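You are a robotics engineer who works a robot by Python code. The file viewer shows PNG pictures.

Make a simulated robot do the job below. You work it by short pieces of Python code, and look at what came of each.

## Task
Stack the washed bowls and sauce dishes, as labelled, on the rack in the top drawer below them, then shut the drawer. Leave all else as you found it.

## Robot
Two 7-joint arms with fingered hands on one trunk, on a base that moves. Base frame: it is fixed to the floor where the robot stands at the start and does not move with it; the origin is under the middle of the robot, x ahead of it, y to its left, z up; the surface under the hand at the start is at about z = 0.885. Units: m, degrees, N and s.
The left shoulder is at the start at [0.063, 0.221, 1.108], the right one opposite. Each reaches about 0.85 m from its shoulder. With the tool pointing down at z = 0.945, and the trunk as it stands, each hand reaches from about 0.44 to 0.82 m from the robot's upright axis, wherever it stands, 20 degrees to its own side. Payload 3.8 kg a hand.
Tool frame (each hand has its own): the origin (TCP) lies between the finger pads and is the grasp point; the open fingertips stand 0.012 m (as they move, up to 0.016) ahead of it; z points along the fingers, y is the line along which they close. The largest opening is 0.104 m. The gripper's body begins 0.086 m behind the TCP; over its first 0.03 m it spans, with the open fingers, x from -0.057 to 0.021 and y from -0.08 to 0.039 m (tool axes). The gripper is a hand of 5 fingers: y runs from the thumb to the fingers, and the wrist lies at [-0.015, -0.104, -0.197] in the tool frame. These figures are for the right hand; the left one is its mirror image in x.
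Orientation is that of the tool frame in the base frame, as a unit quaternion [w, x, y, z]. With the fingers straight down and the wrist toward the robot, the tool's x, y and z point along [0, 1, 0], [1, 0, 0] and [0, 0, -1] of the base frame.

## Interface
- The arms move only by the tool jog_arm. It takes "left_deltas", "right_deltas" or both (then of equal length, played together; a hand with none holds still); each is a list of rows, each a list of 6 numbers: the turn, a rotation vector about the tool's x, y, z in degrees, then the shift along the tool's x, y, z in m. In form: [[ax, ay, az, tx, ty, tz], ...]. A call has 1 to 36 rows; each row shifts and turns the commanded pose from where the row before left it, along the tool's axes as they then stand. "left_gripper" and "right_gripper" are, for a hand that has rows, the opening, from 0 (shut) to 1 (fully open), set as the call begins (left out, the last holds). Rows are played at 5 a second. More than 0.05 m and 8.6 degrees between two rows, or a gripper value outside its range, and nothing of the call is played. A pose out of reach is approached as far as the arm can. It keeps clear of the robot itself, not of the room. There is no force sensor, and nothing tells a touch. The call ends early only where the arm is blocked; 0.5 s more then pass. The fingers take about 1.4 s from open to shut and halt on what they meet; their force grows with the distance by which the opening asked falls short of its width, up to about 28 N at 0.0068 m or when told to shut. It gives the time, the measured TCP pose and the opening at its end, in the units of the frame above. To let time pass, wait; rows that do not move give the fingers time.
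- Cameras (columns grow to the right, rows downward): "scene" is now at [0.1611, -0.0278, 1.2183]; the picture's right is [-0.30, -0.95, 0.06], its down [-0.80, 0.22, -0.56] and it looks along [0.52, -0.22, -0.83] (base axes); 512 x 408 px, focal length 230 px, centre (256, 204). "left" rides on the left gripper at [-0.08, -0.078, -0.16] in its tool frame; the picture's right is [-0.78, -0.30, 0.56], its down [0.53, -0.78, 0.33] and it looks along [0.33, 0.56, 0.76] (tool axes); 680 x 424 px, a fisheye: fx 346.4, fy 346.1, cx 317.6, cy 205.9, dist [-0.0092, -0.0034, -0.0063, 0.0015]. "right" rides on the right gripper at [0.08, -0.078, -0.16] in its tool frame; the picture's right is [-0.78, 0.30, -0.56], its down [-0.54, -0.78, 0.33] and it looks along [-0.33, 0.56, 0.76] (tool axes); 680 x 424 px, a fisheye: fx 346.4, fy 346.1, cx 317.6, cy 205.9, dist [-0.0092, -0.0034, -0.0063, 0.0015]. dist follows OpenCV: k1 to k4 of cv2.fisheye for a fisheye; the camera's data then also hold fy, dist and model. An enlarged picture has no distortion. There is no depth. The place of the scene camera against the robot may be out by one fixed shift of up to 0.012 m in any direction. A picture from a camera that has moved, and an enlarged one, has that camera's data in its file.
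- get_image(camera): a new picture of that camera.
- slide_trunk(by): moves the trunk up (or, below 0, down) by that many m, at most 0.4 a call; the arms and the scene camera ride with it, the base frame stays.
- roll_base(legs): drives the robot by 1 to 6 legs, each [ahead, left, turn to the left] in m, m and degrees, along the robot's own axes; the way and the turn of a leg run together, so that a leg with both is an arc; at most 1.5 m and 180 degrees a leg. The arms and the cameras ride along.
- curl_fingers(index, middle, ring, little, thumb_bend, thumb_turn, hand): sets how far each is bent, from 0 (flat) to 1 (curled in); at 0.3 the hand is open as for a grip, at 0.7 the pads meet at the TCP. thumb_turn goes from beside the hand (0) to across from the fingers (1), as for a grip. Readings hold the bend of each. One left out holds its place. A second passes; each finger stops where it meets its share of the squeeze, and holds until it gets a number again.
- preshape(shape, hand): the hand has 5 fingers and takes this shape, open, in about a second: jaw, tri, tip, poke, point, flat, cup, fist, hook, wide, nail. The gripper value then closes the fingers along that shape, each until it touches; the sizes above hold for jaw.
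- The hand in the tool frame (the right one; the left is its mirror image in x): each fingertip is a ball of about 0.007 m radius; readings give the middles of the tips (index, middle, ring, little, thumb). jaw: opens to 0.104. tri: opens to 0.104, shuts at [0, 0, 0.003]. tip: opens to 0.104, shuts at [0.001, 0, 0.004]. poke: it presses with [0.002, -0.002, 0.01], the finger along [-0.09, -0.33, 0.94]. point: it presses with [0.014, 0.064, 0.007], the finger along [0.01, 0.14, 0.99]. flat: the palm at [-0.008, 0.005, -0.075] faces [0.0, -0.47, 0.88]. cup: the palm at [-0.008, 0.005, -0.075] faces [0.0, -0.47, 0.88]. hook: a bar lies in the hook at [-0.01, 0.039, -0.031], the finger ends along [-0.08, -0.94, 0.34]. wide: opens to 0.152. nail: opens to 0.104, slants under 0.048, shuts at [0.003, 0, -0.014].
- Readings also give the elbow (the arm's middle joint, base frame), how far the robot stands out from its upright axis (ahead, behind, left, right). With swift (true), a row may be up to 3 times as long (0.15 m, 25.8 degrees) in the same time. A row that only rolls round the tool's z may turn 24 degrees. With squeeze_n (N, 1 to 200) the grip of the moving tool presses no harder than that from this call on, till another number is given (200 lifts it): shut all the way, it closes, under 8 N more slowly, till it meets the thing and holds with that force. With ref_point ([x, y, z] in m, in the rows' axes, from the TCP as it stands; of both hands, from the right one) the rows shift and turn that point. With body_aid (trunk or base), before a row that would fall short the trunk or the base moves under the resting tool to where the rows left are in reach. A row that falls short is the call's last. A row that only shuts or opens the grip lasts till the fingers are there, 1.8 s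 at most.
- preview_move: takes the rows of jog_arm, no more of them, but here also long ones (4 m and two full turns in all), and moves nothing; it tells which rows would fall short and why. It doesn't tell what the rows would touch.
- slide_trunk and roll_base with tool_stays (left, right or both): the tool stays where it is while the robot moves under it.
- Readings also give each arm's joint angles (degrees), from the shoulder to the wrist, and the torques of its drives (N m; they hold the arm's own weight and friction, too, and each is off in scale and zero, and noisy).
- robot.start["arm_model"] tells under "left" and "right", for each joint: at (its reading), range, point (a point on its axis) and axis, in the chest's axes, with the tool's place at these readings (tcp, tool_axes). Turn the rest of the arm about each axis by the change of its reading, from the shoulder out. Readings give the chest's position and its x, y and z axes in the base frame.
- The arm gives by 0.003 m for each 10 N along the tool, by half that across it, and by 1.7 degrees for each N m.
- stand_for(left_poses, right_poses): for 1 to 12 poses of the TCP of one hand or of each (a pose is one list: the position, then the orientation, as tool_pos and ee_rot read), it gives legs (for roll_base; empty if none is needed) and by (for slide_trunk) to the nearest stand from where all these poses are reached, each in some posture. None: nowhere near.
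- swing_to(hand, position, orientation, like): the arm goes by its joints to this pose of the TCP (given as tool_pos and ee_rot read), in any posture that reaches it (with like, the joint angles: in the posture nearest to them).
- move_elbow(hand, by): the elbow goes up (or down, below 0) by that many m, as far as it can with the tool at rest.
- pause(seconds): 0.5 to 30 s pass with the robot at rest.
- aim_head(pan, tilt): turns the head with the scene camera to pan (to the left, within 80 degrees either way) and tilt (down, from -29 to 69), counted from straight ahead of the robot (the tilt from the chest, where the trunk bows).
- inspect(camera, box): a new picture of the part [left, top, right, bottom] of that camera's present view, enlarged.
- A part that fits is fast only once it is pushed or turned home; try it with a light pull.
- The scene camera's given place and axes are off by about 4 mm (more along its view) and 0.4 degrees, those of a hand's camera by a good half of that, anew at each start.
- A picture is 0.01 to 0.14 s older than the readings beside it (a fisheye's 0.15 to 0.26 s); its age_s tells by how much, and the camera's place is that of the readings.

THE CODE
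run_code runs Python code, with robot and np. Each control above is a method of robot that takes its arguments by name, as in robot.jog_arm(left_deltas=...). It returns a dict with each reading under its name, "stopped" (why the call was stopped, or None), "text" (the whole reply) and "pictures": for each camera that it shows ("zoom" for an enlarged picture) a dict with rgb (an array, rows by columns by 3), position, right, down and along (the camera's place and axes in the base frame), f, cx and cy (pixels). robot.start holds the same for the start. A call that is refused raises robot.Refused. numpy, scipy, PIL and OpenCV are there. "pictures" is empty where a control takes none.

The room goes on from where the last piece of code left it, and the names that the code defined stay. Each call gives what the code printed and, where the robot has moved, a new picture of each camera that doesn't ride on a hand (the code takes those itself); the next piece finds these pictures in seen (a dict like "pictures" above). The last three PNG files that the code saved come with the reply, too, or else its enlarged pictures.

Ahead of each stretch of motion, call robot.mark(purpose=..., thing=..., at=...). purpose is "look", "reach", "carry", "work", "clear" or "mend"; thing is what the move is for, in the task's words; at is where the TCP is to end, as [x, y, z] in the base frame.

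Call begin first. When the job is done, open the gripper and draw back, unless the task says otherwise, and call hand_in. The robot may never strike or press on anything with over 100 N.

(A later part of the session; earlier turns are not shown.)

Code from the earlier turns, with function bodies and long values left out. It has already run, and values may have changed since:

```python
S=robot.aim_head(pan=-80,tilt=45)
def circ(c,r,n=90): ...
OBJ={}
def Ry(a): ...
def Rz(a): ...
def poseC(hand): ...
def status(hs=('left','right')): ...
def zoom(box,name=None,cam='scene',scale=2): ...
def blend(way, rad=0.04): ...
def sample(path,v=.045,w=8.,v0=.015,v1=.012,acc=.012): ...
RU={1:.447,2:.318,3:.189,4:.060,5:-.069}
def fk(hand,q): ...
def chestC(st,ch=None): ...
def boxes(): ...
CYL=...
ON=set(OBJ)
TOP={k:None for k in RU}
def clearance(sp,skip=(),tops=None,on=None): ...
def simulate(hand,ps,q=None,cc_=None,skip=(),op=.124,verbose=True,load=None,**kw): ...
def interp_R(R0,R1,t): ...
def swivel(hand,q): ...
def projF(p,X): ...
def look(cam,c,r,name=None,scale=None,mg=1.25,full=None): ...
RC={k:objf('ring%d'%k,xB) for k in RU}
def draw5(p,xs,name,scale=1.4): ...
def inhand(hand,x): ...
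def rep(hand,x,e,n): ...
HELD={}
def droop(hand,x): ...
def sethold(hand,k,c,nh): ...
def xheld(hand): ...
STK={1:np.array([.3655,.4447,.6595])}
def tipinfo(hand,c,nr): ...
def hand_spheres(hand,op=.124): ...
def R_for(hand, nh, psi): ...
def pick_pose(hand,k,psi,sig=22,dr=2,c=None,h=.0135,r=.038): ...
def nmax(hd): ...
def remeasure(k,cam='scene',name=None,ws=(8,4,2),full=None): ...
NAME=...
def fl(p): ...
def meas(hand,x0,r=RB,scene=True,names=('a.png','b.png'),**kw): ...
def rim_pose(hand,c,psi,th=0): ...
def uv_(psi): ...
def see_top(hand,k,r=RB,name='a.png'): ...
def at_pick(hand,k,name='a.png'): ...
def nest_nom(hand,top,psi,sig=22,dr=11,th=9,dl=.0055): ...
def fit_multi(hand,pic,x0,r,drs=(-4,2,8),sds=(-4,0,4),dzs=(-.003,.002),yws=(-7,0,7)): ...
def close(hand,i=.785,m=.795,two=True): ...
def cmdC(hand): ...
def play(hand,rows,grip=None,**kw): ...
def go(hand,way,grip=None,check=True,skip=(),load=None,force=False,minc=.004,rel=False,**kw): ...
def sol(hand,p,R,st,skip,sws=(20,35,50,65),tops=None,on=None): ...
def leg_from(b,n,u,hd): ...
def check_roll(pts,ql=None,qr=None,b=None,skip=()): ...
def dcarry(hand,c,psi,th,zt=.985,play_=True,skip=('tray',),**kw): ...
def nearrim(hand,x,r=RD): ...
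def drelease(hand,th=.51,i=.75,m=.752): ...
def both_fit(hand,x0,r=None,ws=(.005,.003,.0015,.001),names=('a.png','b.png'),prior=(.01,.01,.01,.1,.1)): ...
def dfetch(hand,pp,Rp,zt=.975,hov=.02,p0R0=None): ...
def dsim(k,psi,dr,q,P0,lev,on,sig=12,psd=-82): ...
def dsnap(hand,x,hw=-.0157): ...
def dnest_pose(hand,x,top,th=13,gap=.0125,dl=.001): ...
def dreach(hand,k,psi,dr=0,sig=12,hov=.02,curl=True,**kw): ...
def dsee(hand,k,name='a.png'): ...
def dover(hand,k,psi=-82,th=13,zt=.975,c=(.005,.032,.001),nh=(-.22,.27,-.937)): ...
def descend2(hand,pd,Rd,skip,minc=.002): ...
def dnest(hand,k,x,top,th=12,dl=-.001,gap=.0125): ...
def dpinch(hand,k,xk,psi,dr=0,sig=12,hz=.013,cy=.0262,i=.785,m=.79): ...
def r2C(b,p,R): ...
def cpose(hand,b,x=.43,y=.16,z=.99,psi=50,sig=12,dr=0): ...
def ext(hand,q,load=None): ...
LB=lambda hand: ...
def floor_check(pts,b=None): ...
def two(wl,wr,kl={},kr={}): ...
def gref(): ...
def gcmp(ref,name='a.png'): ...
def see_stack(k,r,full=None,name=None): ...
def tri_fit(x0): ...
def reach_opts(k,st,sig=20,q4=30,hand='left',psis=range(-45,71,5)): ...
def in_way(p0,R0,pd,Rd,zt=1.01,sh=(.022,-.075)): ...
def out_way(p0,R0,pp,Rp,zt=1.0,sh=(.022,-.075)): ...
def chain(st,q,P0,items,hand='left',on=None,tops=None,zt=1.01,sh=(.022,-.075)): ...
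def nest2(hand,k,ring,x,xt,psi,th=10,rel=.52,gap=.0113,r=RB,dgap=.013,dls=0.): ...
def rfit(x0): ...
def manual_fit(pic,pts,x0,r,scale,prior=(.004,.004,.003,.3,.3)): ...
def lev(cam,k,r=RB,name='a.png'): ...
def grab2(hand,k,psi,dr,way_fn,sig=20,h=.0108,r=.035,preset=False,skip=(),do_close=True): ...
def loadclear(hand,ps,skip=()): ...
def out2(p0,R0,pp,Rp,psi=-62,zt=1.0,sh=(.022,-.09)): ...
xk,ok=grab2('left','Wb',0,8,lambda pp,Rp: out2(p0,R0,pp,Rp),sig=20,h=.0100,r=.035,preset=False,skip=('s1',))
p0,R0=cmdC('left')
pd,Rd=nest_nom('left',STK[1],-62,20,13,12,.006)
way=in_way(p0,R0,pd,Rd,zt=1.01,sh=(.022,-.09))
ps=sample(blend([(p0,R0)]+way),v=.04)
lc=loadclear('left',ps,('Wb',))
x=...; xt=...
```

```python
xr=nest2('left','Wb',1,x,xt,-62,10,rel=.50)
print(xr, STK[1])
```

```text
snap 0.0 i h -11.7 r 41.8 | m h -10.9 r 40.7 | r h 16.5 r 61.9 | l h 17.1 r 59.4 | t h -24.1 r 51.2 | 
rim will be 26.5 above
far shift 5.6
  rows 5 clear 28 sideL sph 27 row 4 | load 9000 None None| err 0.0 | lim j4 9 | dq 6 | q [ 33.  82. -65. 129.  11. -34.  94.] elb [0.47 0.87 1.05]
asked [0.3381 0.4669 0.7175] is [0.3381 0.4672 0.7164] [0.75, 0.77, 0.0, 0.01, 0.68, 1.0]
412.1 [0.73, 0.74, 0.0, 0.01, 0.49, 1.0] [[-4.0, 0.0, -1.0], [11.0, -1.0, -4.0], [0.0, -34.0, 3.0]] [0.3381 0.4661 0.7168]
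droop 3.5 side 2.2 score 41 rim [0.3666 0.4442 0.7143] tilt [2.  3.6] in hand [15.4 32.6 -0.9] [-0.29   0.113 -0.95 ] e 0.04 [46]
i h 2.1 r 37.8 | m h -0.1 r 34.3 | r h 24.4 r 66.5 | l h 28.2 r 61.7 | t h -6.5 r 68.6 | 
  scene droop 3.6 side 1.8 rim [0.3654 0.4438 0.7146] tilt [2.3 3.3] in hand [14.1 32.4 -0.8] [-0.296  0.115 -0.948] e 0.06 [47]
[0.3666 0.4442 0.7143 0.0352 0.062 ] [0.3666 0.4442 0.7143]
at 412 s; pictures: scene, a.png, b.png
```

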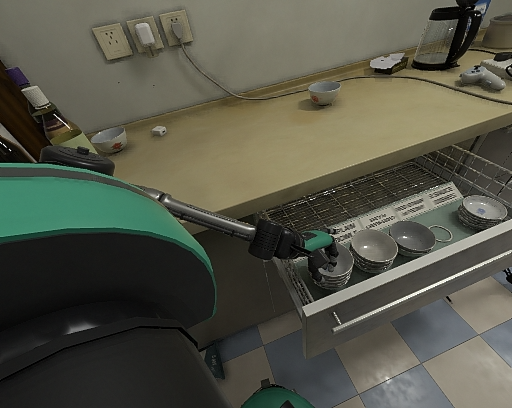

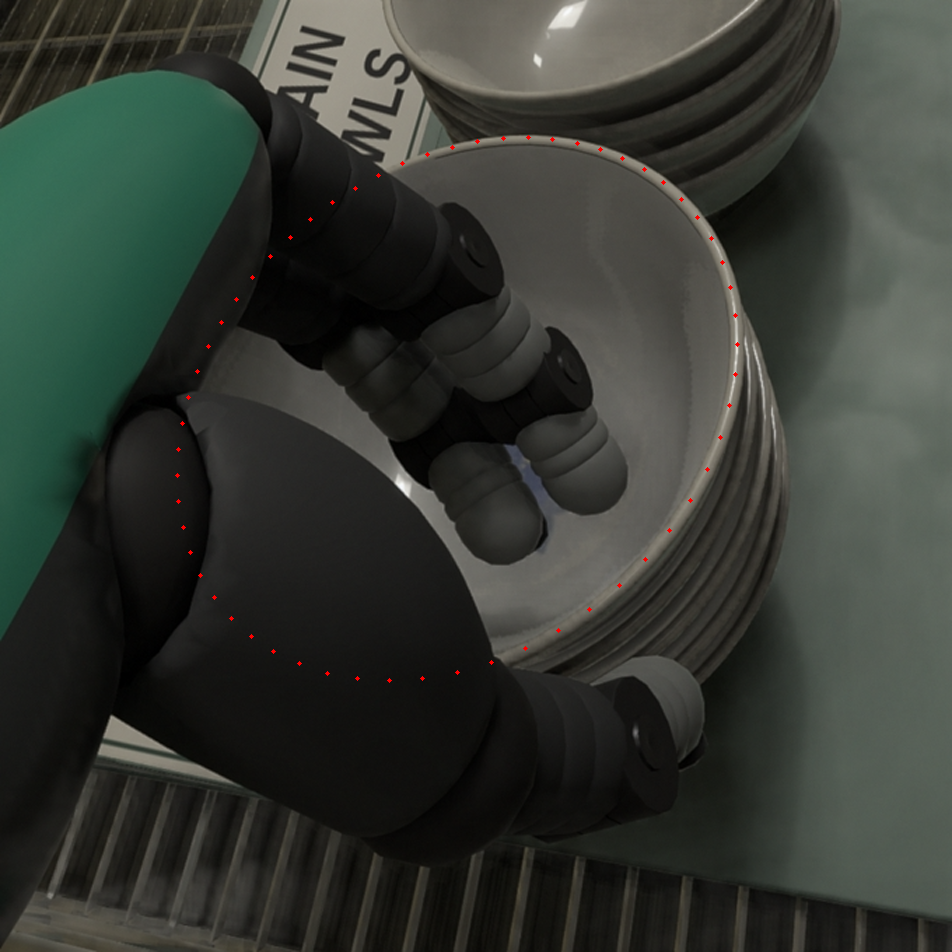

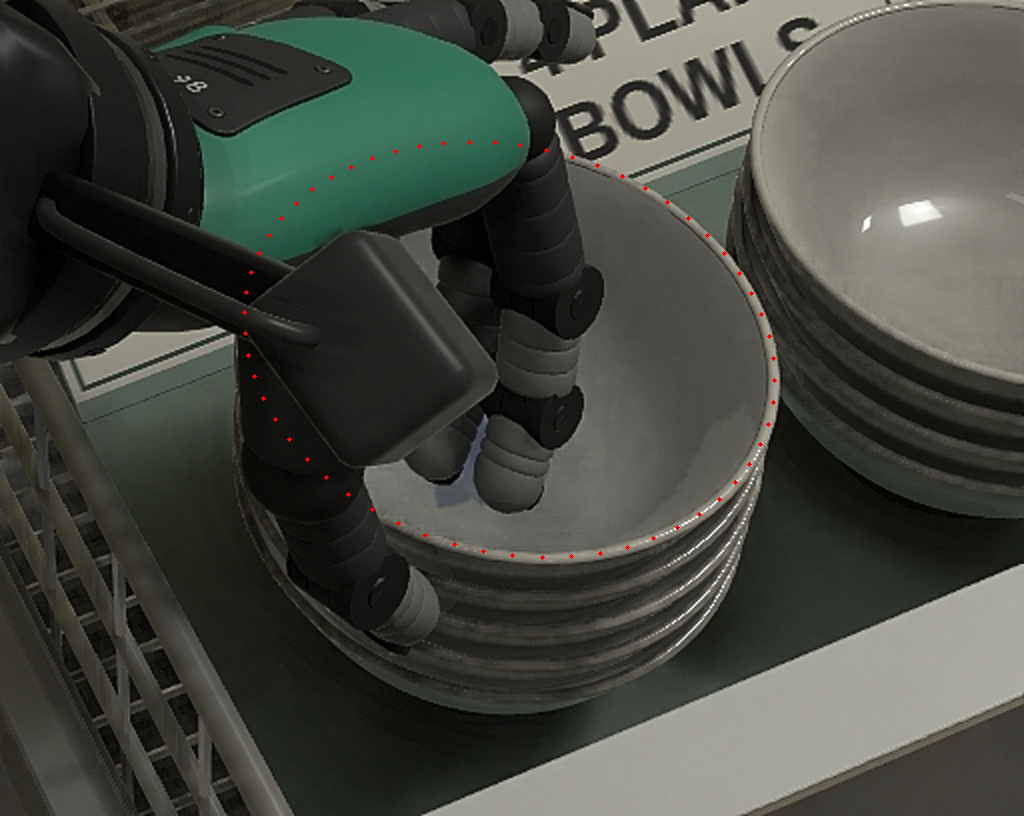

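```python
STK[1]=np.array([0.366,0.444,0.7145]); TOP[1]=0.718
print(OBJ['Red'],OBJ['fu'],CYL)
xr_=remeasure('Red',name='a.png')
p0,R0=cmdC('left')
for psi,dr in((50,5),(50,8),(40,8),(30,8),(20,8),(60,8)):
    pp,Rp=pick_pose('left','Red',psi,20,dr,h=.0100,r=.035)
    ps=sample(blend([(p0,R0)]+out2(p0,R0,pp,Rp)),v1=.004,v0=.01); print(psi,dr,end='')
    simulate('left',ps,skip=('Red','tray','s1'))
    simulate('left',ps,skip=('Red','tray','s1','counter'))
```

```text
[0.9583 0.9475 0.9458 0.0547] [0.8569 0.1837 0.9458 0.0547] {'wine': (0.7075, 1.088, 0.035, 1.2), 'green': (0.76, 0.98, 0.045, 1.22), 'oil': (1.02, 1.117, 0.04, 1.2), 'kettle': (0.948, -0.393, 0.1, 1.25), 'tea': (0.985, -0.222, 0.08, 0.95), 'pad': (0.655, -0.29, 0.07, 0.94), 'strip': (0.62, -0.41, 0.08, 0.95), 'pole': (0.23, -0.54, 0.02, 1.5), 'noodles': (0.675, -0.72, 0.075, 0.93), 'pot': (0.89, -0.79, 0.085, 1.02), 'scale': (0.92, -1.26, 0.12, 0.91), 'coil': (0.56, -0.67, 0.06, 0.895), 'pothandle': (0.91, -0.93, 0.03, 1.01), 'pothandle2': (0.92, -1.0, 0.04, 1.02), 'thermos': (1.03, -1.47, 0.05, 1.2), 'charger': (0.99, 0.79, 0.035, 0.915)}
Red scene [0.9586 0.9464] was [0.9583 0.9475] d [ 0.3 -1.1] e 0.41 [82]
50 5  rows 30 clear 20 green sph 11 row 26 | load 9000 None None| err 0.1 | lim j4 7 | dq 18 | q [ 50.  90. -43.  29.  64. -51.  72.] elb [0.48 0.88 1.11]
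  rows 30 clear 20 green sph 11 row 26 | load 9000 None None| err 0.1 | lim j4 7 | dq 18 | q [ 50.  90. -43.  29.  64. -51.  72.] elb [0.48 0.88 1.11]
50 8  rows 30 clear 24 green sph 11 row 26 | load 9000 None None| err 0.1 | lim j4 7 | dq 16 | q [ 54.  94. -56.  35.  66. -49.  78.] elb [0.47 0.89 1.12]
  rows 30 clear 24 green sph 11 row 26 | load 9000 None None| err 0.1 | lim j4 7 | dq 16 | q [ 54.  94. -56.  35.  66. -49.  78.] elb [0.47 0.89 1.12]
40 8  rows 30 clear -7 green sph 11 row 26 | load 9000 None None| err 0.1 | lim j4 7 | dq 15 | q [ 60.  99. -70.  39.  81. -40.  67.] elb [0.46 0.91 1.13]
  rows 30 clear -7 green sph 11 row 26 | load 9000 None None| err 0.1 | lim j4 7 | dq 15 | q [ 60.  99. -70.  39.  81. -40.  67.] elb [0.46 0.91 1.13]
30 8  rows 30 clear -36 green sph 11 row 26 | load 9000 None None| err 0.1 | lim j4 8 | dq 15 | q [ 67. 101. -78.  38.  96. -35.  46.] elb [0.46 0.92 1.13]
  rows 30 clear -36 green sph 11 row 26 | load 9000 None None| err 0.1 | lim j4 8 | dq 15 | q [ 67. 101. -78.  38.  96. -35.  46.] elb [0.46 0.92 1.13]
20 8  rows 30 clear -60 green sph 11 row 25 | load 9000 None None| err 0.1 | lim j4 8 | dq 17 | q [ 77.  99. -85.  30. 114. -36.  19.] elb [0.46 0.92 1.12]
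  rows 30 clear -60 green sph 11 row 25 | load 9000 None None| err 0.1 | lim j4 8 | dq 17 | q [ 77.  99. -85.  30. 114. -36.  19.] elb [0.46 0.92 1.12]
60 8  rows 30 clear 25 sideL sph 27 row 0 | load 9000 None None| err 0.1 | lim j4 7 | dq 21 | q [ 64.  79. -26.  20.  26. -58.  77.] elb [0.49 0.84 1.09]
  rows 30 clear 25 sideL sph 27 row 0 | load 9000 None None| err 0.1 | lim j4 7 | dq 21 | q [ 64.  79. -26.  20.  26. -58.  77.] elb [0.49 0.84 1.09]
at 412 s; pictures: a.png
```

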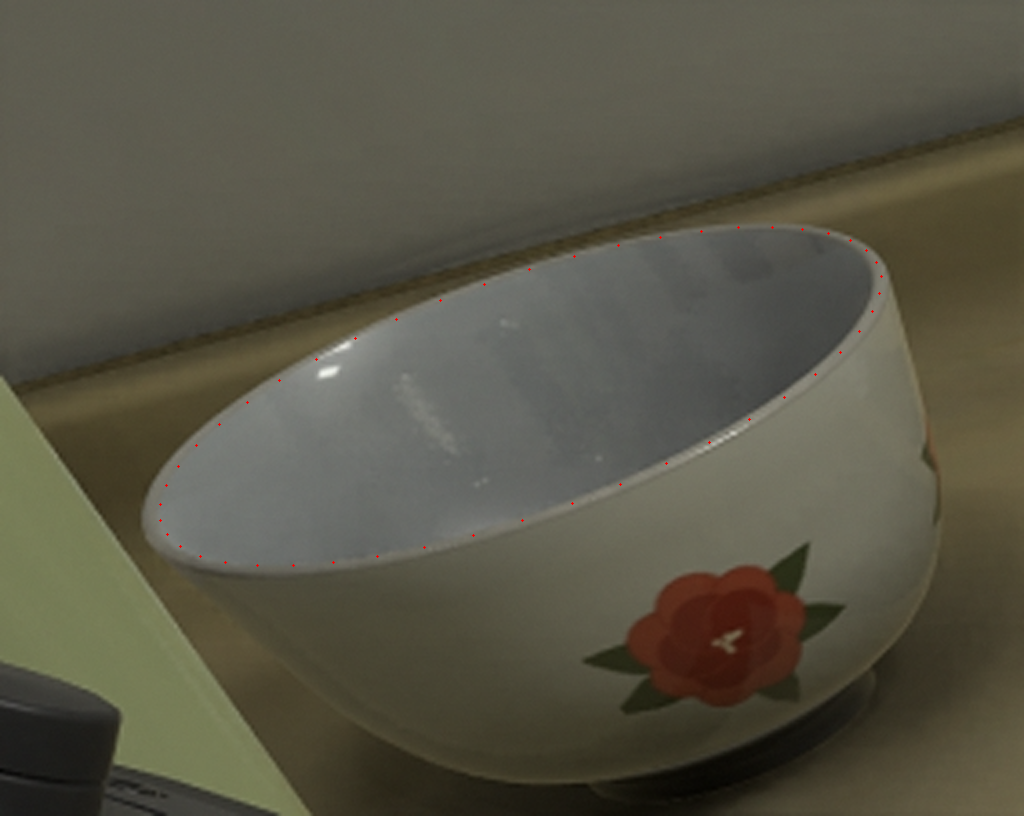

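```python
from PIL import Image, ImageDraw
zz=zoom([0,40,140,200],None,'scene',2)
im=Image.fromarray(zz['rgb']).resize((zz['rgb'].shape[1]*2,zz['rgb'].shape[0]*2)); dr_=ImageDraw.Draw(im)
for k,col in(('green','red'),('wine','cyan')):
    a,b,r,zt=CYL[k]
    for z_ in(.8845,.95,1.0,1.05,1.1,1.15,1.2):
        for u,v in projF(zz,circ(np.array([a,b,z_]),r,36)): dr_.ellipse([2*u-1.5,2*v-1.5,2*u+1.5,2*v+1.5],fill=col)
im.save('a.png')
```

```text
at 412 s; pictures: a.png
```

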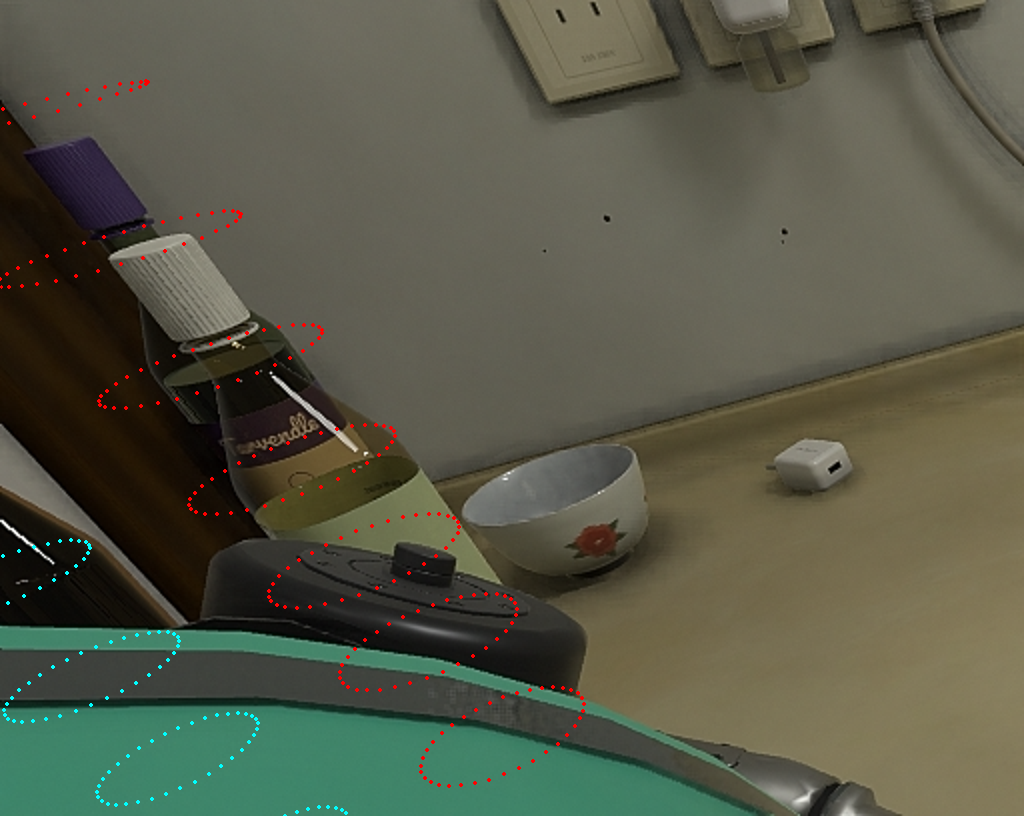

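```python
p0,R0=cmdC('left')
xk,ok=grab2('left','Red',50,8,lambda pp,Rp: out2(p0,R0,pp,Rp),sig=20,h=.0100,r=.035,preset=False,skip=('s1',),do_close=False)
print(ok,OFF)
```

```text
rows 30 clear 24 green sph 11 row 26 | load 9000 None None| err 0.1 | lim j4 7 | dq 16 | q [ 54.  94. -56.  35.  66. -49.  78.] elb [0.47 0.89 1.12]
   track left [0.8 2.  0.3] [-0.02 -0.1   0.08]
t 418.4 base [ -0.0293   0.7545 -66.2589] chest [-0.0212  0.7345  1.1153] stopped None
left [0.9447 0.9223 0.9291] y [0.64 0.76 0.13] z [ 0.34 -0.13 -0.93] open 0.0203 q [57.5, 93.7, -59.1, 34.5, 65.9, -48.7, 78.1] elb [0.47  0.891 1.116]
[0.73, 0.74, 0.0, 0.01, 0.46, 1.0]
Red seen [0.9559 0.9473 0.9437] d [-2.4 -0.2 -2.1] e 0.06 [48] in hand [  3.1  28.  -12.9]
i h -12.9 r 28.8 | m h -15.4 r 27.8 | r h 9.5 r 75.5 | l h 11.7 r 72.4 | t h -21.7 r 60.7 | 
off [ 1.5 -4.   1.4] by map [-0.7 -2.   0.3] tilt [-0.1 -0. ]
NOT CLOSED
False [ 0.0004 -0.003   0.0003]
at 418 s; pictures: scene, a.png
```

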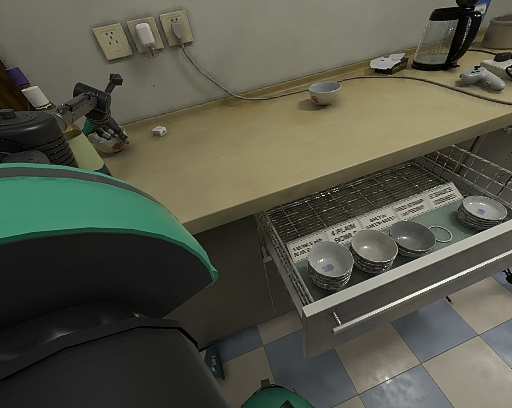

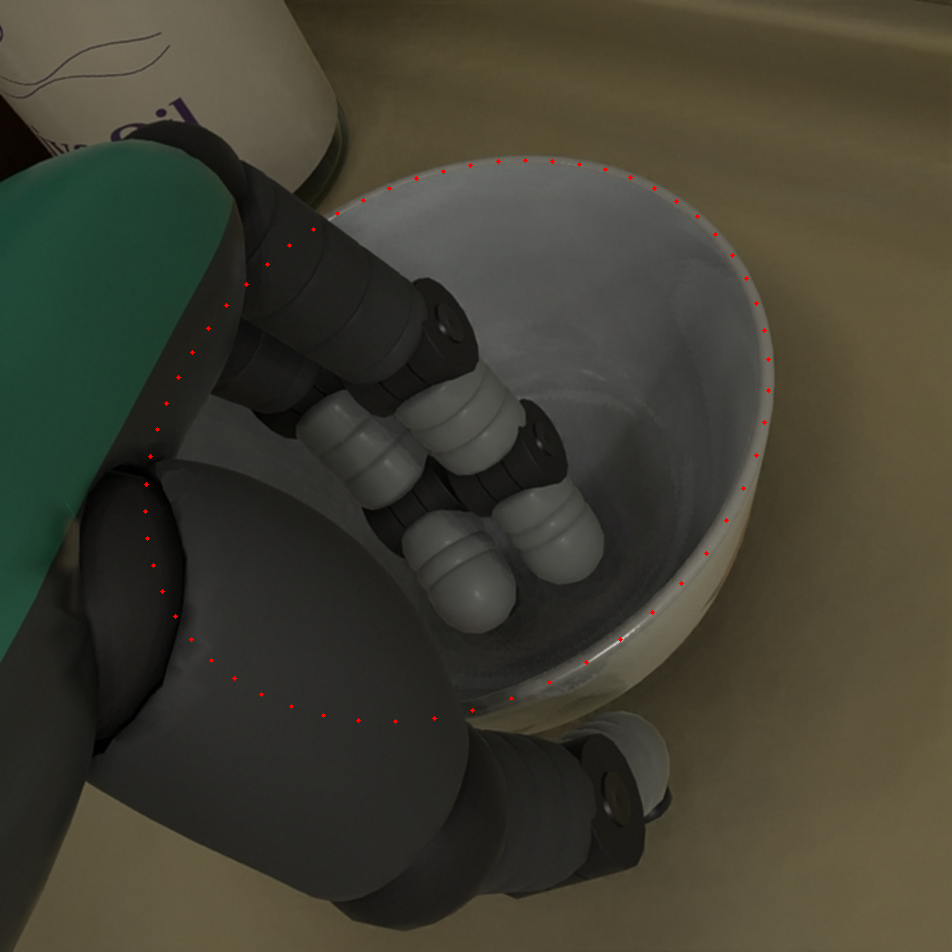

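```python
robot.mark(purpose='reach',thing=NAME['Red'],at=fl(poseC('left')[0]+poseC('left')[1]@np.array([0,-.0055,.001])))
play('left',[[0,0,0,0,-.0055,.001]])
close('left',two=False); status(['left'])
def at_pick2(hand,k,name='a.png',r=None):
    z=look(hand,OBJ[k][:3],OBJ[k][3],mg=1.5); r=r or OBJ[k][3]-.0003
    x,e,n,sc=fit_multi(hand,z,np.r_[OBJ[k][:3],0,0],r,drs=(-5,0,5),sds=(-2,2)); draw5(z,[(x,r)],name)
    print(droop(hand,x),end=' '); rep(hand,x,e,n); tipinfo(hand,*inhand(hand,x)); return x
xk=at_pick('left','Red'); print(np.degrees(xk[3:]))
xk2=at_pick2('left','Red','b.png')
```

```text
420.2 [0.73, 0.76, 0.0, 0.01, 0.71, 1.0] [[-4.4, 1.6, -0.3], [10.4, -2.1, -10.0], [0.2, -12.1, 4.6]]
t 420.2 base [ -0.0293   0.7545 -66.2589] chest [-0.0213  0.7345  1.1153] stopped None
left [0.9416 0.9165 0.9273] y [0.64 0.76 0.13] z [ 0.34 -0.13 -0.93] open 0.0008 q [57.0, 94.6, -59.9, 36.8, 66.0, -49.0, 80.2] elb [0.47  0.895 1.119]
Red seen [0.9481 0.9491 0.9509] d [-10.2   1.6   5.1] e 0.12 [30] in hand [  8.1  32.  -23.9]
i h -21.4 r 34.4 | m h -16.9 r 32.8 | r h -1.2 r 69.6 | l h 3.0 r 64.2 | t h -28.7 r 44.7 | 
[-0.0129 -3.8264]
droop 0.5 side 0.2 rim [0.9534 0.9548 0.9479] tilt [-0.5  0.1] in hand [  9.2  39.3 -19.9] [-0.338  0.138 -0.931] e 0.04 [44]
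i h -18.9 r 40.4 | m h -15.4 r 39.7 | r h 3.9 r 62.5 | l h 6.1 r 59.4 | t h -26.9 r 51.0 |
at 420 s; pictures: scene, a.png, b.png
```

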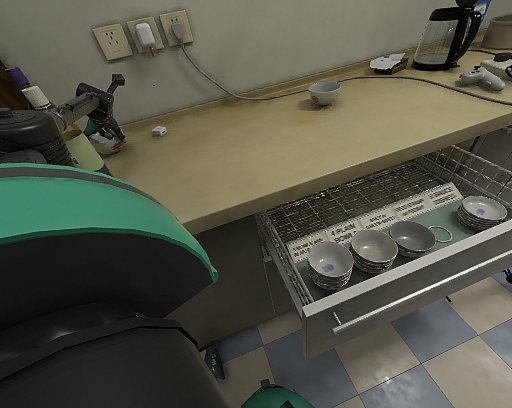

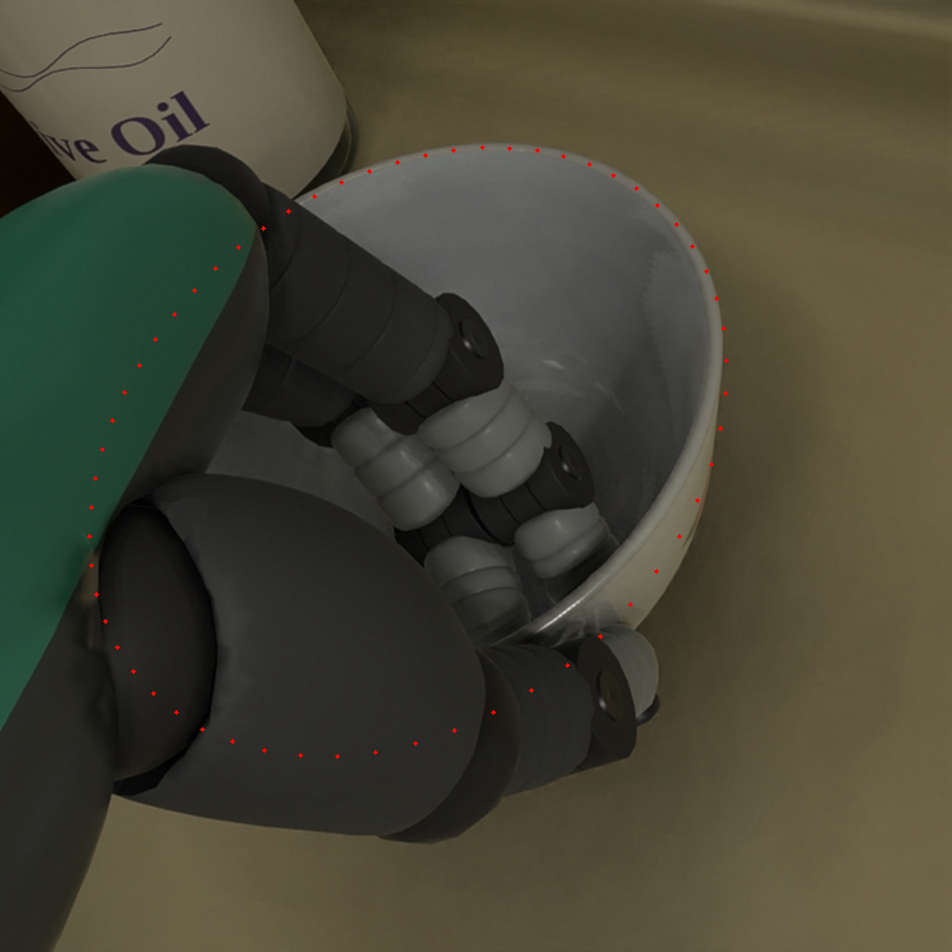

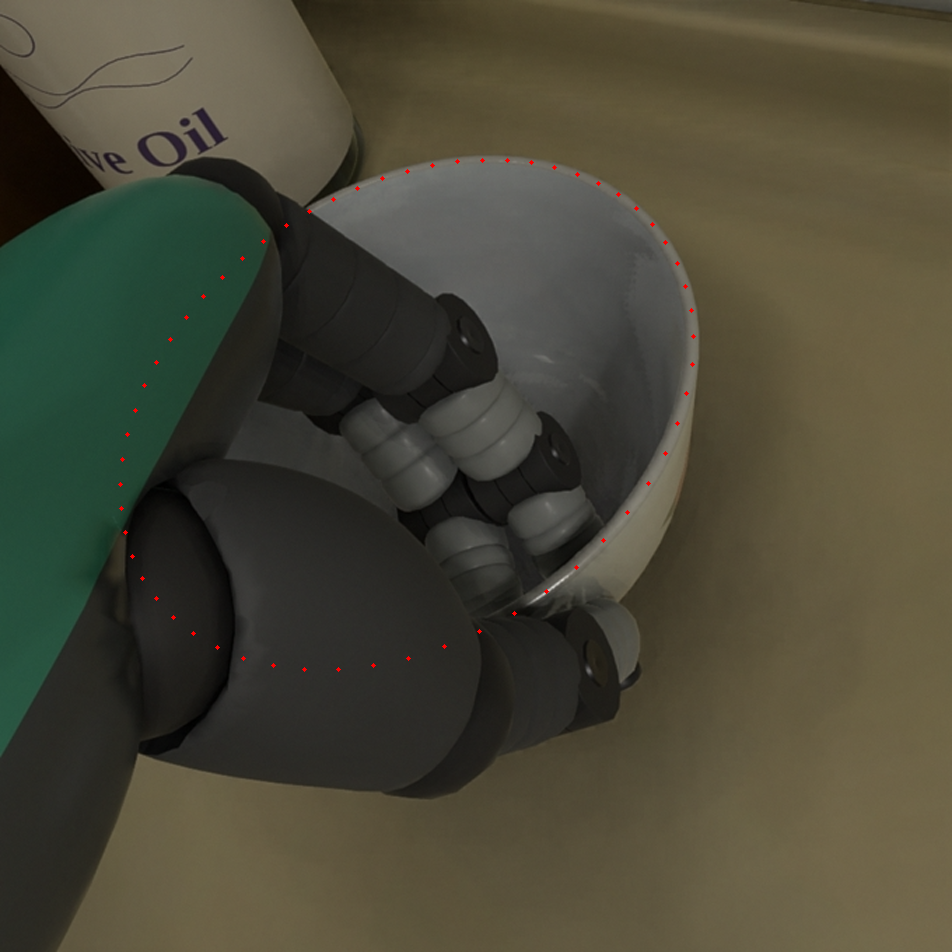

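```python
print(boxes())
```

```text
{'counter': ([0.479, -2.7, 0.837], [1.1, 1.14, 0.885]), 'panel': ([0.221, -0.215, 0.555], [0.24, 0.592, 0.827]), 'bar': ([0.187, -0.18, 0.789], [0.221, 0.555, 0.806]), 'sideR': ([0.242, -0.175, 0.59], [0.7, -0.164, 0.734]), 'sideL': ([0.242, 0.542, 0.59], [0.7, 0.553, 0.734]), 'fwire': ([0.24, -0.17, 0.59], [0.256, 0.55, 0.734]), 'tray': ([0.237, -0.17, 0.5], [0.7, 0.55, 0.6]), 'sign': ([0.472, -0.135, 0.5], [0.512, 0.515, 0.625]), 'cabL': ([0.49, 0.592, 0], [1.1, 1.14, 0.84]), 'cabR': ([0.49, -2.7, 0], [1.1, -0.215, 0.84]), 'door': ([0.1, 1.16, 0], [1.2, 1.4, 2.0]), 'wall': ([1.06, -2.7, 0], [1.3, 1.4, 2.0])}
at 420 s; pictures: none, as the robot has not moved
```

```python
ON.discard('Red'); sethold('left','Red',(.009,.039,-.018),(-.338,.18,-.925)); HELD['left']['h']=.061
print(RC[4], RU)
for st in [(-.033,.19,-20),(-.04,.25,-30),(-.044,.30,-40),(-.044,.35,-45),(-.035,.42,-55),(-.033,.12,-20),(-.04,.2,-30)]:
    print(st,'fu',reach_opts('fu',st))
    for psi in(-50,-62,-75,-85):
        p,R=rim_pose('left',[.363,.06,.6645],psi,0); p2,_=rim_pose('left',[.363,.06,.76],psi,0)
        print('   ',psi,sol('left',p,R,st,('tray',)),'|',sol('left',p2,R,st,('tray',),sws=(50,)))
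```

```text
[0.3632 0.0601 0.6094 0.0296] {1: np.float64(0.4456330236319891), 2: np.float64(0.3172183213497636), 3: np.float64(0.18874475771193336), 4: np.float64(0.06014657207632422), 5: np.float64(-0.06681539973516291)}
(-0.033, 0.19, -20) fu (5, (10, 32, 30), (5, 20))
    -50 20(-29 bar,q1 -4,q4 113) 35(-28 panel,q1 3,q4 113) 50(-22 panel,q1 14,q4 113) 65(-22 panel,q1 31,q4 113) | 50(14 panel,q1 16,q4 128)
    -62 20(-33 bar,q1 -1,q4 109) 35(-27 panel,q1 5,q4 109) 50(-19 panel,q1 14,q4 109) 65(-1 s3,q1 29,q4 109) | 50(9 panel,q1 16,q4 124)
    -75 20(-38 bar,q1 5,q4 102) 35(-29 panel,q1 10,q4 102) 50(-20 panel,q1 18,q4 102) 65(-9 s3,q1 31,q4 102) | 50(0 panel,q1 20,q4 117)
    -85 20(-43 bar,q1 10,q4 96) 35(-42 panel,q1 15,q4 96) 50(-16 panel,q1 23,q4 96) 65(-11 s3,q1 35,q4 96) | 50(-2 panel,q1 25,q4 111)
(-0.04, 0.25, -30) fu (3, (10, 40, 31), (-5, 25))
    -50 20(-31 bar,q1 -4,q4 112) 35(-37 panel,q1 3,q4 112) 50(-22 panel,q1 15,q4 112) 65(-22 panel,q1 31,q4 112) | 50(7 panel,q1 16,q4 128)
    -62 20(-35 bar,q1 -2,q4 109) 35(-33 panel,q1 4,q4 109) 50(-12 panel,q1 13,q4 109) 65(-1 s3,q1 27,q4 109) | 50(2 panel,q1 14,q4 124)
    -75 20(-43 bar,q1 3,q4 103) 35(-39 panel,q1 8,q4 103) 50(-16 panel,q1 16,q4 103) 65(-9 s3,q1 28,q4 103) | 50(-1 panel,q1 17,q4 118)
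    -85 20(-38 bar,q1 9,q4 97) 35(-30 panel,q1 13,q4 97) 50(-17 panel,q1 20,q4 97) 65(-11 s3,q1 31,q4 97) | 50(2 panel,q1 21,q4 112)
(-0.044, 0.3, -40) fu (3, (5, 49, 31), (-20, 35))
    -50 20(-36 bar,q1 -5,q4 112) 35(-29 panel,q1 1,q4 112) 50(-22 panel,q1 11,q4 112) 65(-22 panel,q1 27,q4 112) | 50(20 panel,q1 12,q4 128)
    -62 20(-40 bar,q1 -4,q4 109) 35(-28 panel,q1 1,q4 109) 50(-8 panel,q1 9,q4 109) 65(-1 s3,q1 22,q4 109) | 50(12 panel,q1 9,q4 125)
    -75 20(-40 bar,q1 1,q4 104) 35(-36 panel,q1 4,q4 104) 50(-10 panel,q1 10,q4 104) 65(-9 s3,q1 21,q4 104) | 50(11 panel,q1 11,q4 119)
    -85 20(-41 panel,q1 6,q4 99) 35(-42 panel,q1 9,q4 99) 50(-11 s3,q1 14,q4 99) 65(-11 s3,q1 24,q4 99) | 50(17 panel,q1 15,q4 113)
(-0.044, 0.35, -45) fu (3, (5, 48, 31), (-20, 30))
    -50 20(-42 panel,q1 -1,q4 109) 35(-36 panel,q1 6,q4 109) 50(-22 panel,q1 16,q4 109) 65(-22 panel,q1 31,q4 109) | 50(39 panel,q1 18,q4 124)
    -62 20(-41 panel,q1 -0,q4 106) 35(-39 panel,q1 5,q4 106) 50(-1 s3,q1 13,q4 106) 65(-1 s3,q1 26,q4 106) | 50(32 panel,q1 14,q4 122)
    -75 20(-47 panel,q1 4,q4 101) 35(-42 panel,q1 7,q4 101) 50(-9 s3,q1 14,q4 101) 65(-9 s3,q1 25,q4 101) | 50(31 panel,q1 15,q4 116)
    -85 20(-47 panel,q1 8,q4 96) 35(-38 panel,q1 11,q4 96) 50(-11 s3,q1 17,q4 96) 65(-11 s3,q1 27,q4 96) | 50(19 counter,q1 18,q4 111)
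(-0.035, 0.42, -55) fu (3, (0, 53, 31), (-30, 35))
    -50 20(-50 panel,q1 2,q4 106) 35(-22 panel,q1 8,q4 106) 50(-22 panel,q1 17,q4 106) 65(-22 panel,q1 32,q4 106) | 50(42 fwire,q1 19,q4 121)
    -62 20(-47 panel,q1 1,q4 104) 35(-16 panel,q1 6,q4 104) 50(-1 s3,q1 14,q4 104) 65(-1 s3,q1 26,q4 104) | 50(53 fwire,q1 15,q4 119)
    -75 20(-54 panel,q1 4,q4 100) 35(-14 panel,q1 7,q4 100) 50(-9 s3,q1 13,q4 100) 65(-9 s3,q1 24,q4 100) | 50(48 s3,q1 14,q4 115)
    -85 20(-54 panel,q1 8,q4 95) 35(-11 s3,q1 11,q4 95) 50(-11 s3,q1 16,q4 95) 65(-11 s3,q1 25,q4 95) | 50(19 counter,q1 17,q4 110)
(-0.033, 0.12, -20) fu (3, (15, 40, 31), (0, 35))
    -50 20(-36 panel,q1 -16,q4 117) 35(-24 panel,q1 -13,q4 117) 50(-28 panel,q1 -7,q4 117) 65(-22 panel,q1 5,q4 117) | 50(33 panel,q1 -9,q4 134)
    -62 20(-34 panel,q1 -11,q4 113) 35(-26 panel,q1 -9,q4 113) 50(-24 panel,q1 -4,q4 113) 65(-1 s3,q1 6,q4 113) | 50(23 panel,q1 -5,q4 128)
    -75 20(-33 panel,q1 -3,q4 106) 35(-24 panel,q1 -1,q4 106) 50(-23 panel,q1 3,q4 106) 65(-9 s3,q1 12,q4 106) | 50(10 panel,q1 3,q4 121)
    -85 20(-35 bar,q1 3,q4 100) 35(-32 panel,q1 5,q4 100) 50(-22 panel,q1 10,q4 100) 65(-11 s3,q1 19,q4 100) | 50(8 panel,q1 10,q4 115)
(-0.04, 0.2, -30) fu (3, (10, 48, 31), (-10, 40))
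    -50 20(-27 panel,q1 -14,q4 117) 35(-30 panel,q1 -9,q4 117) 50(-22 panel,q1 -1,q4 117) 65(-22 panel,q1 13,q4 117) | 50(20 panel,q1 -2,q4 133)
    -62 20(-29 bar,q1 -10,q4 113) 35(-27 panel,q1 -7,q4 113) 50(-15 panel,q1 -1,q4 113) 65(-1 s3,q1 10,q4 113) | 50(13 panel,q1 -2,q4 129)
    -75 20(-36 bar,q1 -4,q4 107) 35(-29 panel,q1 -2,q4 107) 50(-18 panel,q1 4,q4 107) 65(-9 s3,q1 13,q4 107) | 50(2 panel,q1 3,q4 122)
    -85 20(-42 bar,q1 2,q4 101) 35(-43 panel,q1 4,q4 101) 50(-16 panel,q1 9,q4 101) 65(-11 s3,q1 18,q4 101) | 50(-2 panel,q1 9,q4 116)
at 420 s; pictures: none, as the robot has not moved
```

```python
for st in [(-.035,.42,-55),(-.03,.48,-60),(-.025,.5,-65),(-.025,.45,-65),(-.025,.56,-65),(-.02,.45,-70)]:
    print(st,'fu',reach_opts('fu',st),'nmax',nmax(st[2]))
    cp,cR=chestC(np.array(st,float))
    for psi in(-58,-62,-70):
        p,R=rim_pose('left',[.363,.06,.6645],psi,0); p2,_=rim_pose('left',[.363,.06,.76],psi,0)
        print('   ',psi,sol('left',p,R,st,('tray','s3'),sws=(35,50,65)),'|',sol('left',p2,R,st,('tray',),sws=(50,)))
p,R=rim_pose('left',[.363,.06,.6645],-62,0); H=hand_spheres('left',.124); W=np.c_[H[:,:3]@R.T+p,H[:,3]]
for i in range(len(W)):
    c=clearance(W[i:i+1],skip=('tray',))
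    if c[0]<.02: print(i,(H[i]*1000).round(),W[i].round(3),round(c[0]*1000),c[1])
```

```text
(-0.035, 0.42, -55) fu (3, (0, 53, 31), (-30, 35)) nmax -0.034666666666666665
    -58 35(-14 panel,q1 6,q4 105) 50(-7 panel,q1 14,q4 105) 65(-7 panel,q1 27,q4 105) | 50(49 fwire,q1 16,q4 120)
    -62 35(-16 panel,q1 6,q4 104) 50(1 panel,q1 14,q4 104) 65(1 panel,q1 26,q4 104) | 50(53 fwire,q1 15,q4 119)
    -70 35(-16 panel,q1 6,q4 102) 50(18 panel,q1 13,q4 102) 65(18 panel,q1 24,q4 102) | 50(50 s3,q1 14,q4 117)
(-0.03, 0.48, -60) fu (3, (0, 49, 31), (-25, 25)) nmax -0.03
    -58 35(-7 panel,q1 12,q4 100) 50(-7 panel,q1 21,q4 100) 65(-7 panel,q1 33,q4 100) | 50(31 counter,q1 22,q4 114)
    -62 35(1 panel,q1 12,q4 99) 50(1 panel,q1 20,q4 99) 65(1 panel,q1 32,q4 99) | 50(31 counter,q1 21,q4 114)
    -70 35(8 panel,q1 12,q4 97) 50(18 panel,q1 19,q4 97) 65(18 panel,q1 30,q4 97) | 50(32 counter,q1 20,q4 111)
(-0.025, 0.5, -65) fu (3, (-5, 53, 31), (-30, 30)) nmax -0.021666666666666667
    -58 35(-7 panel,q1 10,q4 100) 50(-7 panel,q1 17,q4 100) 65(-7 panel,q1 29,q4 100) | 50(22 counter,q1 19,q4 115)
    -62 35(1 panel,q1 9,q4 100) 50(1 panel,q1 16,q4 100) 65(1 panel,q1 27,q4 100) | 50(22 counter,q1 17,q4 114)
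    -70 35(17 panel,q1 10,q4 97) 50(18 panel,q1 15,q4 97) 65(12 counter,q1 25,q4 97) | 50(23 counter,q1 16,q4 112)
(-0.025, 0.45, -65) fu (3, (-5, 63, 31), (-40, 45)) nmax -0.021666666666666667
    -58 35(-7 panel,q1 -1,q4 108) 50(-7 panel,q1 5,q4 108) 65(-7 panel,q1 16,q4 108) | 50(33 counter,q1 5,q4 123)
    -62 35(1 panel,q1 -2,q4 107) 50(1 panel,q1 4,q4 107) 65(1 panel,q1 14,q4 107) | 50(35 counter,q1 3,q4 123)
    -70 35(-1 panel,q1 -1,q4 105) 50(18 panel,q1 3,q4 105) 65(18 panel,q1 11,q4 105) | 50(38 counter,q1 2,q4 120)
(-0.025, 0.56, -65) fu (3, (-5, 33, 31), (-10, 0)) nmax -0.021666666666666667
    -58 35(-7 panel,q1 22,q4 88) 50(-7 panel,q1 30,q4 88) 65(-7 panel,q1 41,q4 88) | 50(21 counter,q1 33,q4 103)
    -62 35(1 panel,q1 22,q4 88) 50(1 panel,q1 30,q4 88) 65(1 panel,q1 40,q4 88) | 50(20 counter,q1 32,q4 103)
    -70 35(18 panel,q1 22,q4 86) 50(18 panel,q1 29,q4 86) 65(16 counter,q1 39,q4 86) | 50(19 counter,q1 31,q4 101)
(-0.02, 0.45, -70) fu (3, (0, 69, 31), (-45, 50)) nmax -0.013333333333333332
    -58 35(-7 panel,q1 -9,q4 112) 50(-7 panel,q1 -4,q4 112) 65(-7 panel,q1 4,q4 112) | 50(32 counter,q1 -6,q4 127)
    -62 35(1 panel,q1 -9,q4 111) 50(1 panel,q1 -6,q4 111) 65(1 panel,q1 2,q4 111) | 50(35 counter,q1 -7,q4 126)
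    -70 35(-2 panel,q1 -8,q4 109) 50(18 panel,q1 -6,q4 109) 65(17 counter,q1 -1,q4 109) | 50(39 counter,q1 -8,q4 124)
4 [ -84.  -85. -169.   19.] [0.26  0.179 0.813 0.019] 1 panel
8 [ 35.   5. -85.  20.] [0.385 0.12  0.712 0.02 ] 18 s3
12 [ -0. -26. -66.  19.] [0.336 0.128 0.7   0.019] 6 s3
13 [ -0. -38. -46.  12.] [0.326 0.132 0.68  0.012] -1 s3
14 [ -1. -40. -16.  10.] [0.317 0.124 0.652 0.01 ] 13 s3
at 420 s; pictures: none, as the robot has not moved
```

```python
def foot_pose(hand,f,psi,th):
    H=HELD[hand]; R=Rz(psi)@Ry(th)@R_for(hand,H['n'],0); return np.array(f)-R@(H['c']-H['n']*H['h']),R
for th in (0,5,8,10):
    for psi in(-54,-58,-62,-66):
        p,R=foot_pose('left',[.363,.06,.6035+.0215*np.sin(np.radians(th))],psi,th); H=hand_spheres('left',.124); W=np.c_[H[:,:3]@R.T+p,H[:,3]]
        print(th,psi,[(i,round(c[0]*1000),c[1]) for i in range(len(W)) for c in [clearance(W[i:i+1],skip=('tray',))] if c[0]<.02])
p0,R0=cmdC('left')
pc,Rc=rim_pose('left',[.56,.40,1.03],-55,0)
wayL=[(np.r_[p0[:2],1.0],R0,.03),(np.r_[p0[0]-.06,p0[1]-.13,1.01],interp_R(R0,Rc,.12),.06),(pc,Rc)]
ps=sample(blend([(p0,R0)]+wayL),v=.04); q1=simulate('left',ps,skip=('Red',))[0]; print(loadclear('left',ps))
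print(swivel('left',q1))
```

```text
0 -54 [(4, -15, 'panel'), (5, 20, 'panel'), (8, 16, 's3'), (12, 10, 's3'), (13, 10, 's3')]
0 -58 [(4, -7, 'panel'), (8, 17, 's3'), (12, 8, 's3'), (13, 4, 's3'), (14, 18, 's3')]
0 -62 [(4, 1, 'panel'), (8, 18, 's3'), (12, 6, 's3'), (13, -1, 's3'), (14, 13, 's3')]
0 -66 [(4, 9, 'panel'), (8, 19, 's3'), (12, 5, 's3'), (13, -5, 's3'), (14, 8, 's3'), (15, 19, 's3')]
5 -54 [(4, -4, 'panel'), (12, 19, 's3'), (13, 14, 's3')]
5 -58 [(4, 3, 'panel'), (12, 17, 's3'), (13, 10, 's3')]
5 -62 [(4, 10, 'panel'), (12, 16, 's3'), (13, 7, 's3'), (14, 15, 's3')]
5 -66 [(4, 17, 'panel'), (12, 15, 's3'), (13, 4, 's3'), (14, 10, 's3')]
8 -54 [(4, 5, 'panel'), (13, 18, 's3')]
8 -58 [(4, 10, 'panel'), (13, 15, 's3')]
8 -62 [(4, 16, 'panel'), (13, 12, 's3'), (14, 17, 's3')]
8 -66 [(13, 9, 's3'), (14, 12, 's3')]
10 -54 [(4, 11, 'panel')]
10 -58 [(4, 16, 'panel'), (13, 18, 's3')]
10 -62 [(13, 15, 's3'), (14, 18, 's3')]
10 -66 [(13, 13, 's3'), (14, 13, 's3')]
  rows 21 clear 27 green sph 11 row 1 | load 9000 None None| err 0.1 | lim j2 27 | dq 12 | q [ 69.  96. -50. 114.  85. -46.  40.] elb [0.47 0.9  1.13]
[(4, 'counter'), (18, 'counter'), (43, 'counter'), (55, 'wall'), (70, 'wall'), (73, 'charger'), (70, 'charger'), (77, 'charger'), (87, 'counter'), (87, 'counter'), (87, 'counter'), (88, 'counter'), (88, 'counter'), (88, 'counter'), (88, 'counter'), (88, 'counter'), (88, 'counter'), (89, 'counter'), (89, 'counter'), (89, 'counter'), (89, 'counter'), (89, 'counter')]
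88.70829226252607
at 420 s; pictures: none, as the robot has not moved
```

```python
def pose_at(hand,q,st):
    cp,cR=chestC(np.array(st,float)); P,Rr=fk(hand,q)[:2]; return cp+cR@P,cR@Rr
def in4(p0,R0,pd,Rd,zt=1.01,sh=(.01,-.03),up=.075):
    return [(np.r_[pd[0]+sh[0],pd[1]+sh[1],zt],interp_R(R0,Rd,.85),.08),(np.r_[pd[0]+sh[0]*.6,pd[1]+sh[1]*.6,pd[2]+.16],Rd,.03),(pd+[0,0,up],Rd,.012)]
for st in [(-.035,.42,-55),(-.032,.45,-58),(-.027,.45,-63),(-.027,.48,-63),(-.04,.38,-52),(-.024,.42,-66)]:
    print(st); cc_=chestC(np.array(st,float)); P0=pose_at('left',q1,st); print('  after roll',P0[0].round(3))
    pd,Rd=foot_pose('left',[.363,.06,.6065],-61,8)
    q=simulate('left',sample(blend([P0]+in4(*P0,pd,Rd)+[(pd,Rd)]),v=.04),q=q1,cc_=cc_,skip=('tray',),load=HELD['left']['load'])[0]; print('    sw',round(swivel('left',q)))
    pp,Rp=pick_pose('left','fu',-10,20,8,h=.010,r=.037)
    q=simulate('left',sample(blend([(pd,Rd)]+out_way(pd,Rd,pp,Rp,sh=(.01,-.03)))),q=q,cc_=cc_,skip=('tray','fu'))[0]
    pd2=pd+[0,0,.024]
    q=simulate('left',sample(blend([(pp,Rp),(np.r_[pp[:2],1.01],Rp,.045)]+in4(pp,Rp,pd2,Rd)+[(pd2,Rd)]),v=.04),q=q,cc_=cc_,skip=('tray','fu'))[0]; print('    sw',round(swivel('left',q)))
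    lg=check_roll([st],ql=q1); floor_check([st])
```

```text
(-0.035, 0.42, -55)
  after roll [0.578 0.201 1.01 ]
  rows 18 clear 12 s3 sph 26 row 17 | load 11 s5 17| err 0.1 | lim j4 21 | dq 7 | q [ 44.  51. -70. 104.  22. -35.  70.] elb [0.42 0.52 0.94]
    sw 75
  rows 23 clear 17 panel sph 17 row 0 | load 9000 None None| err 0.1 | lim j4 20 | dq 10 | q [ 76.  60. -50.  58.  55. -52.  47.] elb [0.47 0.51 1.06]
  rows 25 clear 20 counter sph 5 row 24 | load 9000 None None| err 0.1 | lim j4 20 | dq 9 | q [ 45.  53. -69. 107.  25. -38.  70.] elb [0.43 0.52 0.95]
    sw 76
[ 0.289 -0.169 11.259] drawer margin 0 {'left': (89, 'counter', 'load'), 'right': (250, 'bar', np.int64(35))}
(-0.035, 0.42, -55) {'paper1': 0.08, 'paper2': 0.04, 'door0': 0.17, 'door1': -0.01, 'door2': 0.05, 'door3': 0.11}
(-0.032, 0.45, -58)
  after roll [0.569 0.199 1.01 ]
  rows 18 clear 12 counter sph 5 row 17 | load 11 s5 17| err 0.1 | lim j4 23 | dq 7 | q [ 45.  50. -70. 101.  22. -36.  72.] elb [0.43 0.52 0.94]
    sw 75
  rows 23 clear 12 counter sph 5 row 0 | load 9000 None None| err 0.1 | lim j4 23 | dq 10 | q [ 75.  61. -50.  58.  54. -52.  49.] elb [0.48 0.51 1.06]
  rows 25 clear 15 counter sph 5 row 24 | load 9000 None None| err 0.1 | lim j4 23 | dq 9 | q [ 46.  52. -69. 105.  25. -38.  71.] elb [0.44 0.52 0.95]
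    sw 75
[ 0.268 -0.145  8.259] drawer margin 0 {'left': (89, 'counter', 'load'), 'right': (270, 'bar', np.int64(35))}
(-0.032, 0.45, -58) {'paper1': 0.08, 'paper2': 0.04, 'door0': 0.17, 'door1': -0.01, 'door2': 0.05, 'door3': 0.11}
(-0.027, 0.45, -63)
  after roll [0.55  0.147 1.01 ]
  rows 17 clear 8 counter sph 5 row 16 | load 11 s5 16| err 0.1 | lim j4 19 | dq 7 | q [ 41.  56. -68. 105.  17. -35.  80.] elb [0.45 0.51 0.95]
    sw 80
  rows 23 clear 11 counter sph 5 row 0 | load 9000 None None| err 0.1 | lim j4 19 | dq 9 | q [ 69.  72. -49.  65.  58. -51.  53.] elb [0.49 0.52 1.07]
  rows 25 clear 17 counter sph 5 row 24 | load 9000 None None| err 0.1 | lim j4 18 | dq 9 | q [ 43.  58. -68. 109.  20. -38.  79.] elb [0.45 0.51 0.96]
    sw 80
[ 0.276 -0.128  3.259] drawer margin 2 {'left': (89, 'counter', 'load'), 'right': (304, 'bar', np.int64(35))}
(-0.027, 0.45, -63) {'paper1': 0.08, 'paper2': 0.04, 'door0': 0.17, 'door1': -0.01, 'door2': 0.05, 'door3': 0.11}
(-0.027, 0.48, -63)
  after roll [0.55  0.177 1.01 ]
  rows 17 clear 6 counter sph 5 row 16 | load 11 s5 16| err 0.1 | lim j4 25 | dq 7 | q [ 44.  51. -68. 100.  21. -36.  76.] elb [0.44 0.51 0.94]
    sw 77
  rows 23 clear 7 counter sph 5 row 0 | load 9000 None None| err 0.1 | lim j4 25 | dq 10 | q [ 73.  66. -49.  60.  54. -52.  53.] elb [0.49 0.52 1.06]
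  rows 25 clear 11 counter sph 5 row 24 | load 9000 None None| err 0.1 | lim j4 24 | dq 9 | q [ 46.  53. -68. 104.  23. -39.  75.] elb [0.45 0.51 0.95]
    sw 77
[ 0.249 -0.116  3.259] drawer margin 2 {'left': (89, 'counter', 'load'), 'right': (304, 'bar', np.int64(35))}
(-0.027, 0.48, -63) {'paper1': 0.08, 'paper2': 0.04, 'door0': 0.17, 'door1': -0.01, 'door2': 0.05, 'door3': 0.11}
(-0.04, 0.38, -52)
  after roll [0.584 0.193 1.01 ]
  rows 18 clear 12 s3 sph 26 row 17 | load 11 s5 17| err 0.1 | lim j4 16 | dq 7 | q [ 42.  54. -70. 107.  22. -33.  69.] elb [0.41 0.52 0.95]
    sw 77
  rows 23 clear 17 panel sph 17 row 0 | load 9000 None None| err 0.2 | lim j4 16 | dq 10 | q [ 75.  61. -50.  59.  58. -51.  43.] elb [0.46 0.49 1.06]
  rows 25 clear 20 s3 sph 27 row 24 | load 9000 None None| err 0.1 | lim j4 16 | dq 10 | q [ 43.  56. -69. 111.  25. -36.  68.] elb [0.42 0.52 0.96]
    sw 77
[ 0.317 -0.202 14.259] drawer margin 3 {'left': (89, 'counter', 'load'), 'right': (236, 'bar', np.int64(35))}
(-0.04, 0.38, -52) {'paper1': 0.08, 'paper2': 0.04, 'door0': 0.17, 'door1': -0.01, 'door2': 0.05, 'door3': 0.11}
(-0.024, 0.42, -66)
  after roll [0.536 0.088 1.01 ]
  rows 16 clear 12 s3 sph 26 row 15 | load 11 s5 15| err 0.1 | lim j4 11 | dq 8 | q [ 37.  65. -69. 112.   9. -34.  91.] elb [0.47 0.49 0.98]
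    sw 87
  rows 23 clear 17 panel sph 17 row 0 | load 9000 None None| err 0.0 | lim j4 10 | dq 9 | q [ 64.  85. -53.  72.  66. -45.  56.] elb [0.49 0.53 1.1 ]
  rows 25 clear 20 s3 sph 27 row 24 | load 9000 None None| err 0.1 | lim j4 10 | dq 8 | q [ 39.  67. -69. 116.  13. -36.  90.] elb [0.47 0.49 0.99]
    sw 88
[ 0.308 -0.131  0.259] drawer margin 4 {'left': (89, 'counter', 'load'), 'right': (327, 'bar', np.int64(35))}
(-0.024, 0.42, -66) {'paper1': 0.08, 'paper2': 0.04, 'door0': 0.17, 'door1': -0.01, 'door2': 0.05, 'door3': 0.11}
at 420 s; pictures: none, as the robot has not moved
```

```python
robot.mark(purpose='carry',thing=NAME['Red'],at=fl(np.array([.345,.09,.66])))
p0,R0=cmdC('left')
go('left',[(p0+[0,0,.04],R0)],skip=('Red',),v=.02)
print(S['left_bend'],np.round(np.array(S['left_fingertips'])[[0,1,4]]*1000,1).tolist())
x=meas('left',xheld('left'),r=.0545,drs=(-5,0,5,10),sds=(-2,2))
```

```text
rows 3 clear 27 green sph 11 row 2 | load 9000 None None| err 0.1 | lim j4 35 | dq 3 | q [ 60.  96. -53.  38.  61. -55.  77.] elb [0.47 0.9  1.13]
[0.73, 0.77, 0.0, 0.01, 0.71, 1.0] [[-4.4, 1.6, -0.3], [10.1, -3.6, -11.1], [0.2, -12.1, 4.6]]
droop 1.1 side 0.8 score 40 rim [0.9517 0.9553 0.9872] tilt [-1.4  0.1] in hand [ 10.1  40.2 -19.2] [-0.328  0.15  -0.933] e 0.05 [43]
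i h -18.6 r 41.3 | m h -14.1 r 42.2 | r h 5.8 r 61.3 | l h 7.9 r 58.2 | t h -26.8 r 51.8 | 
  scene droop 0.2 side -0.7 rim [0.9502 0.9556 0.9874] tilt [0.3 0.7] in hand [ 11.3  39.5 -19.8] [-0.353  0.134 -0.926] e 0.21 [25]
at 421 s; pictures: scene, a.png, b.png
```

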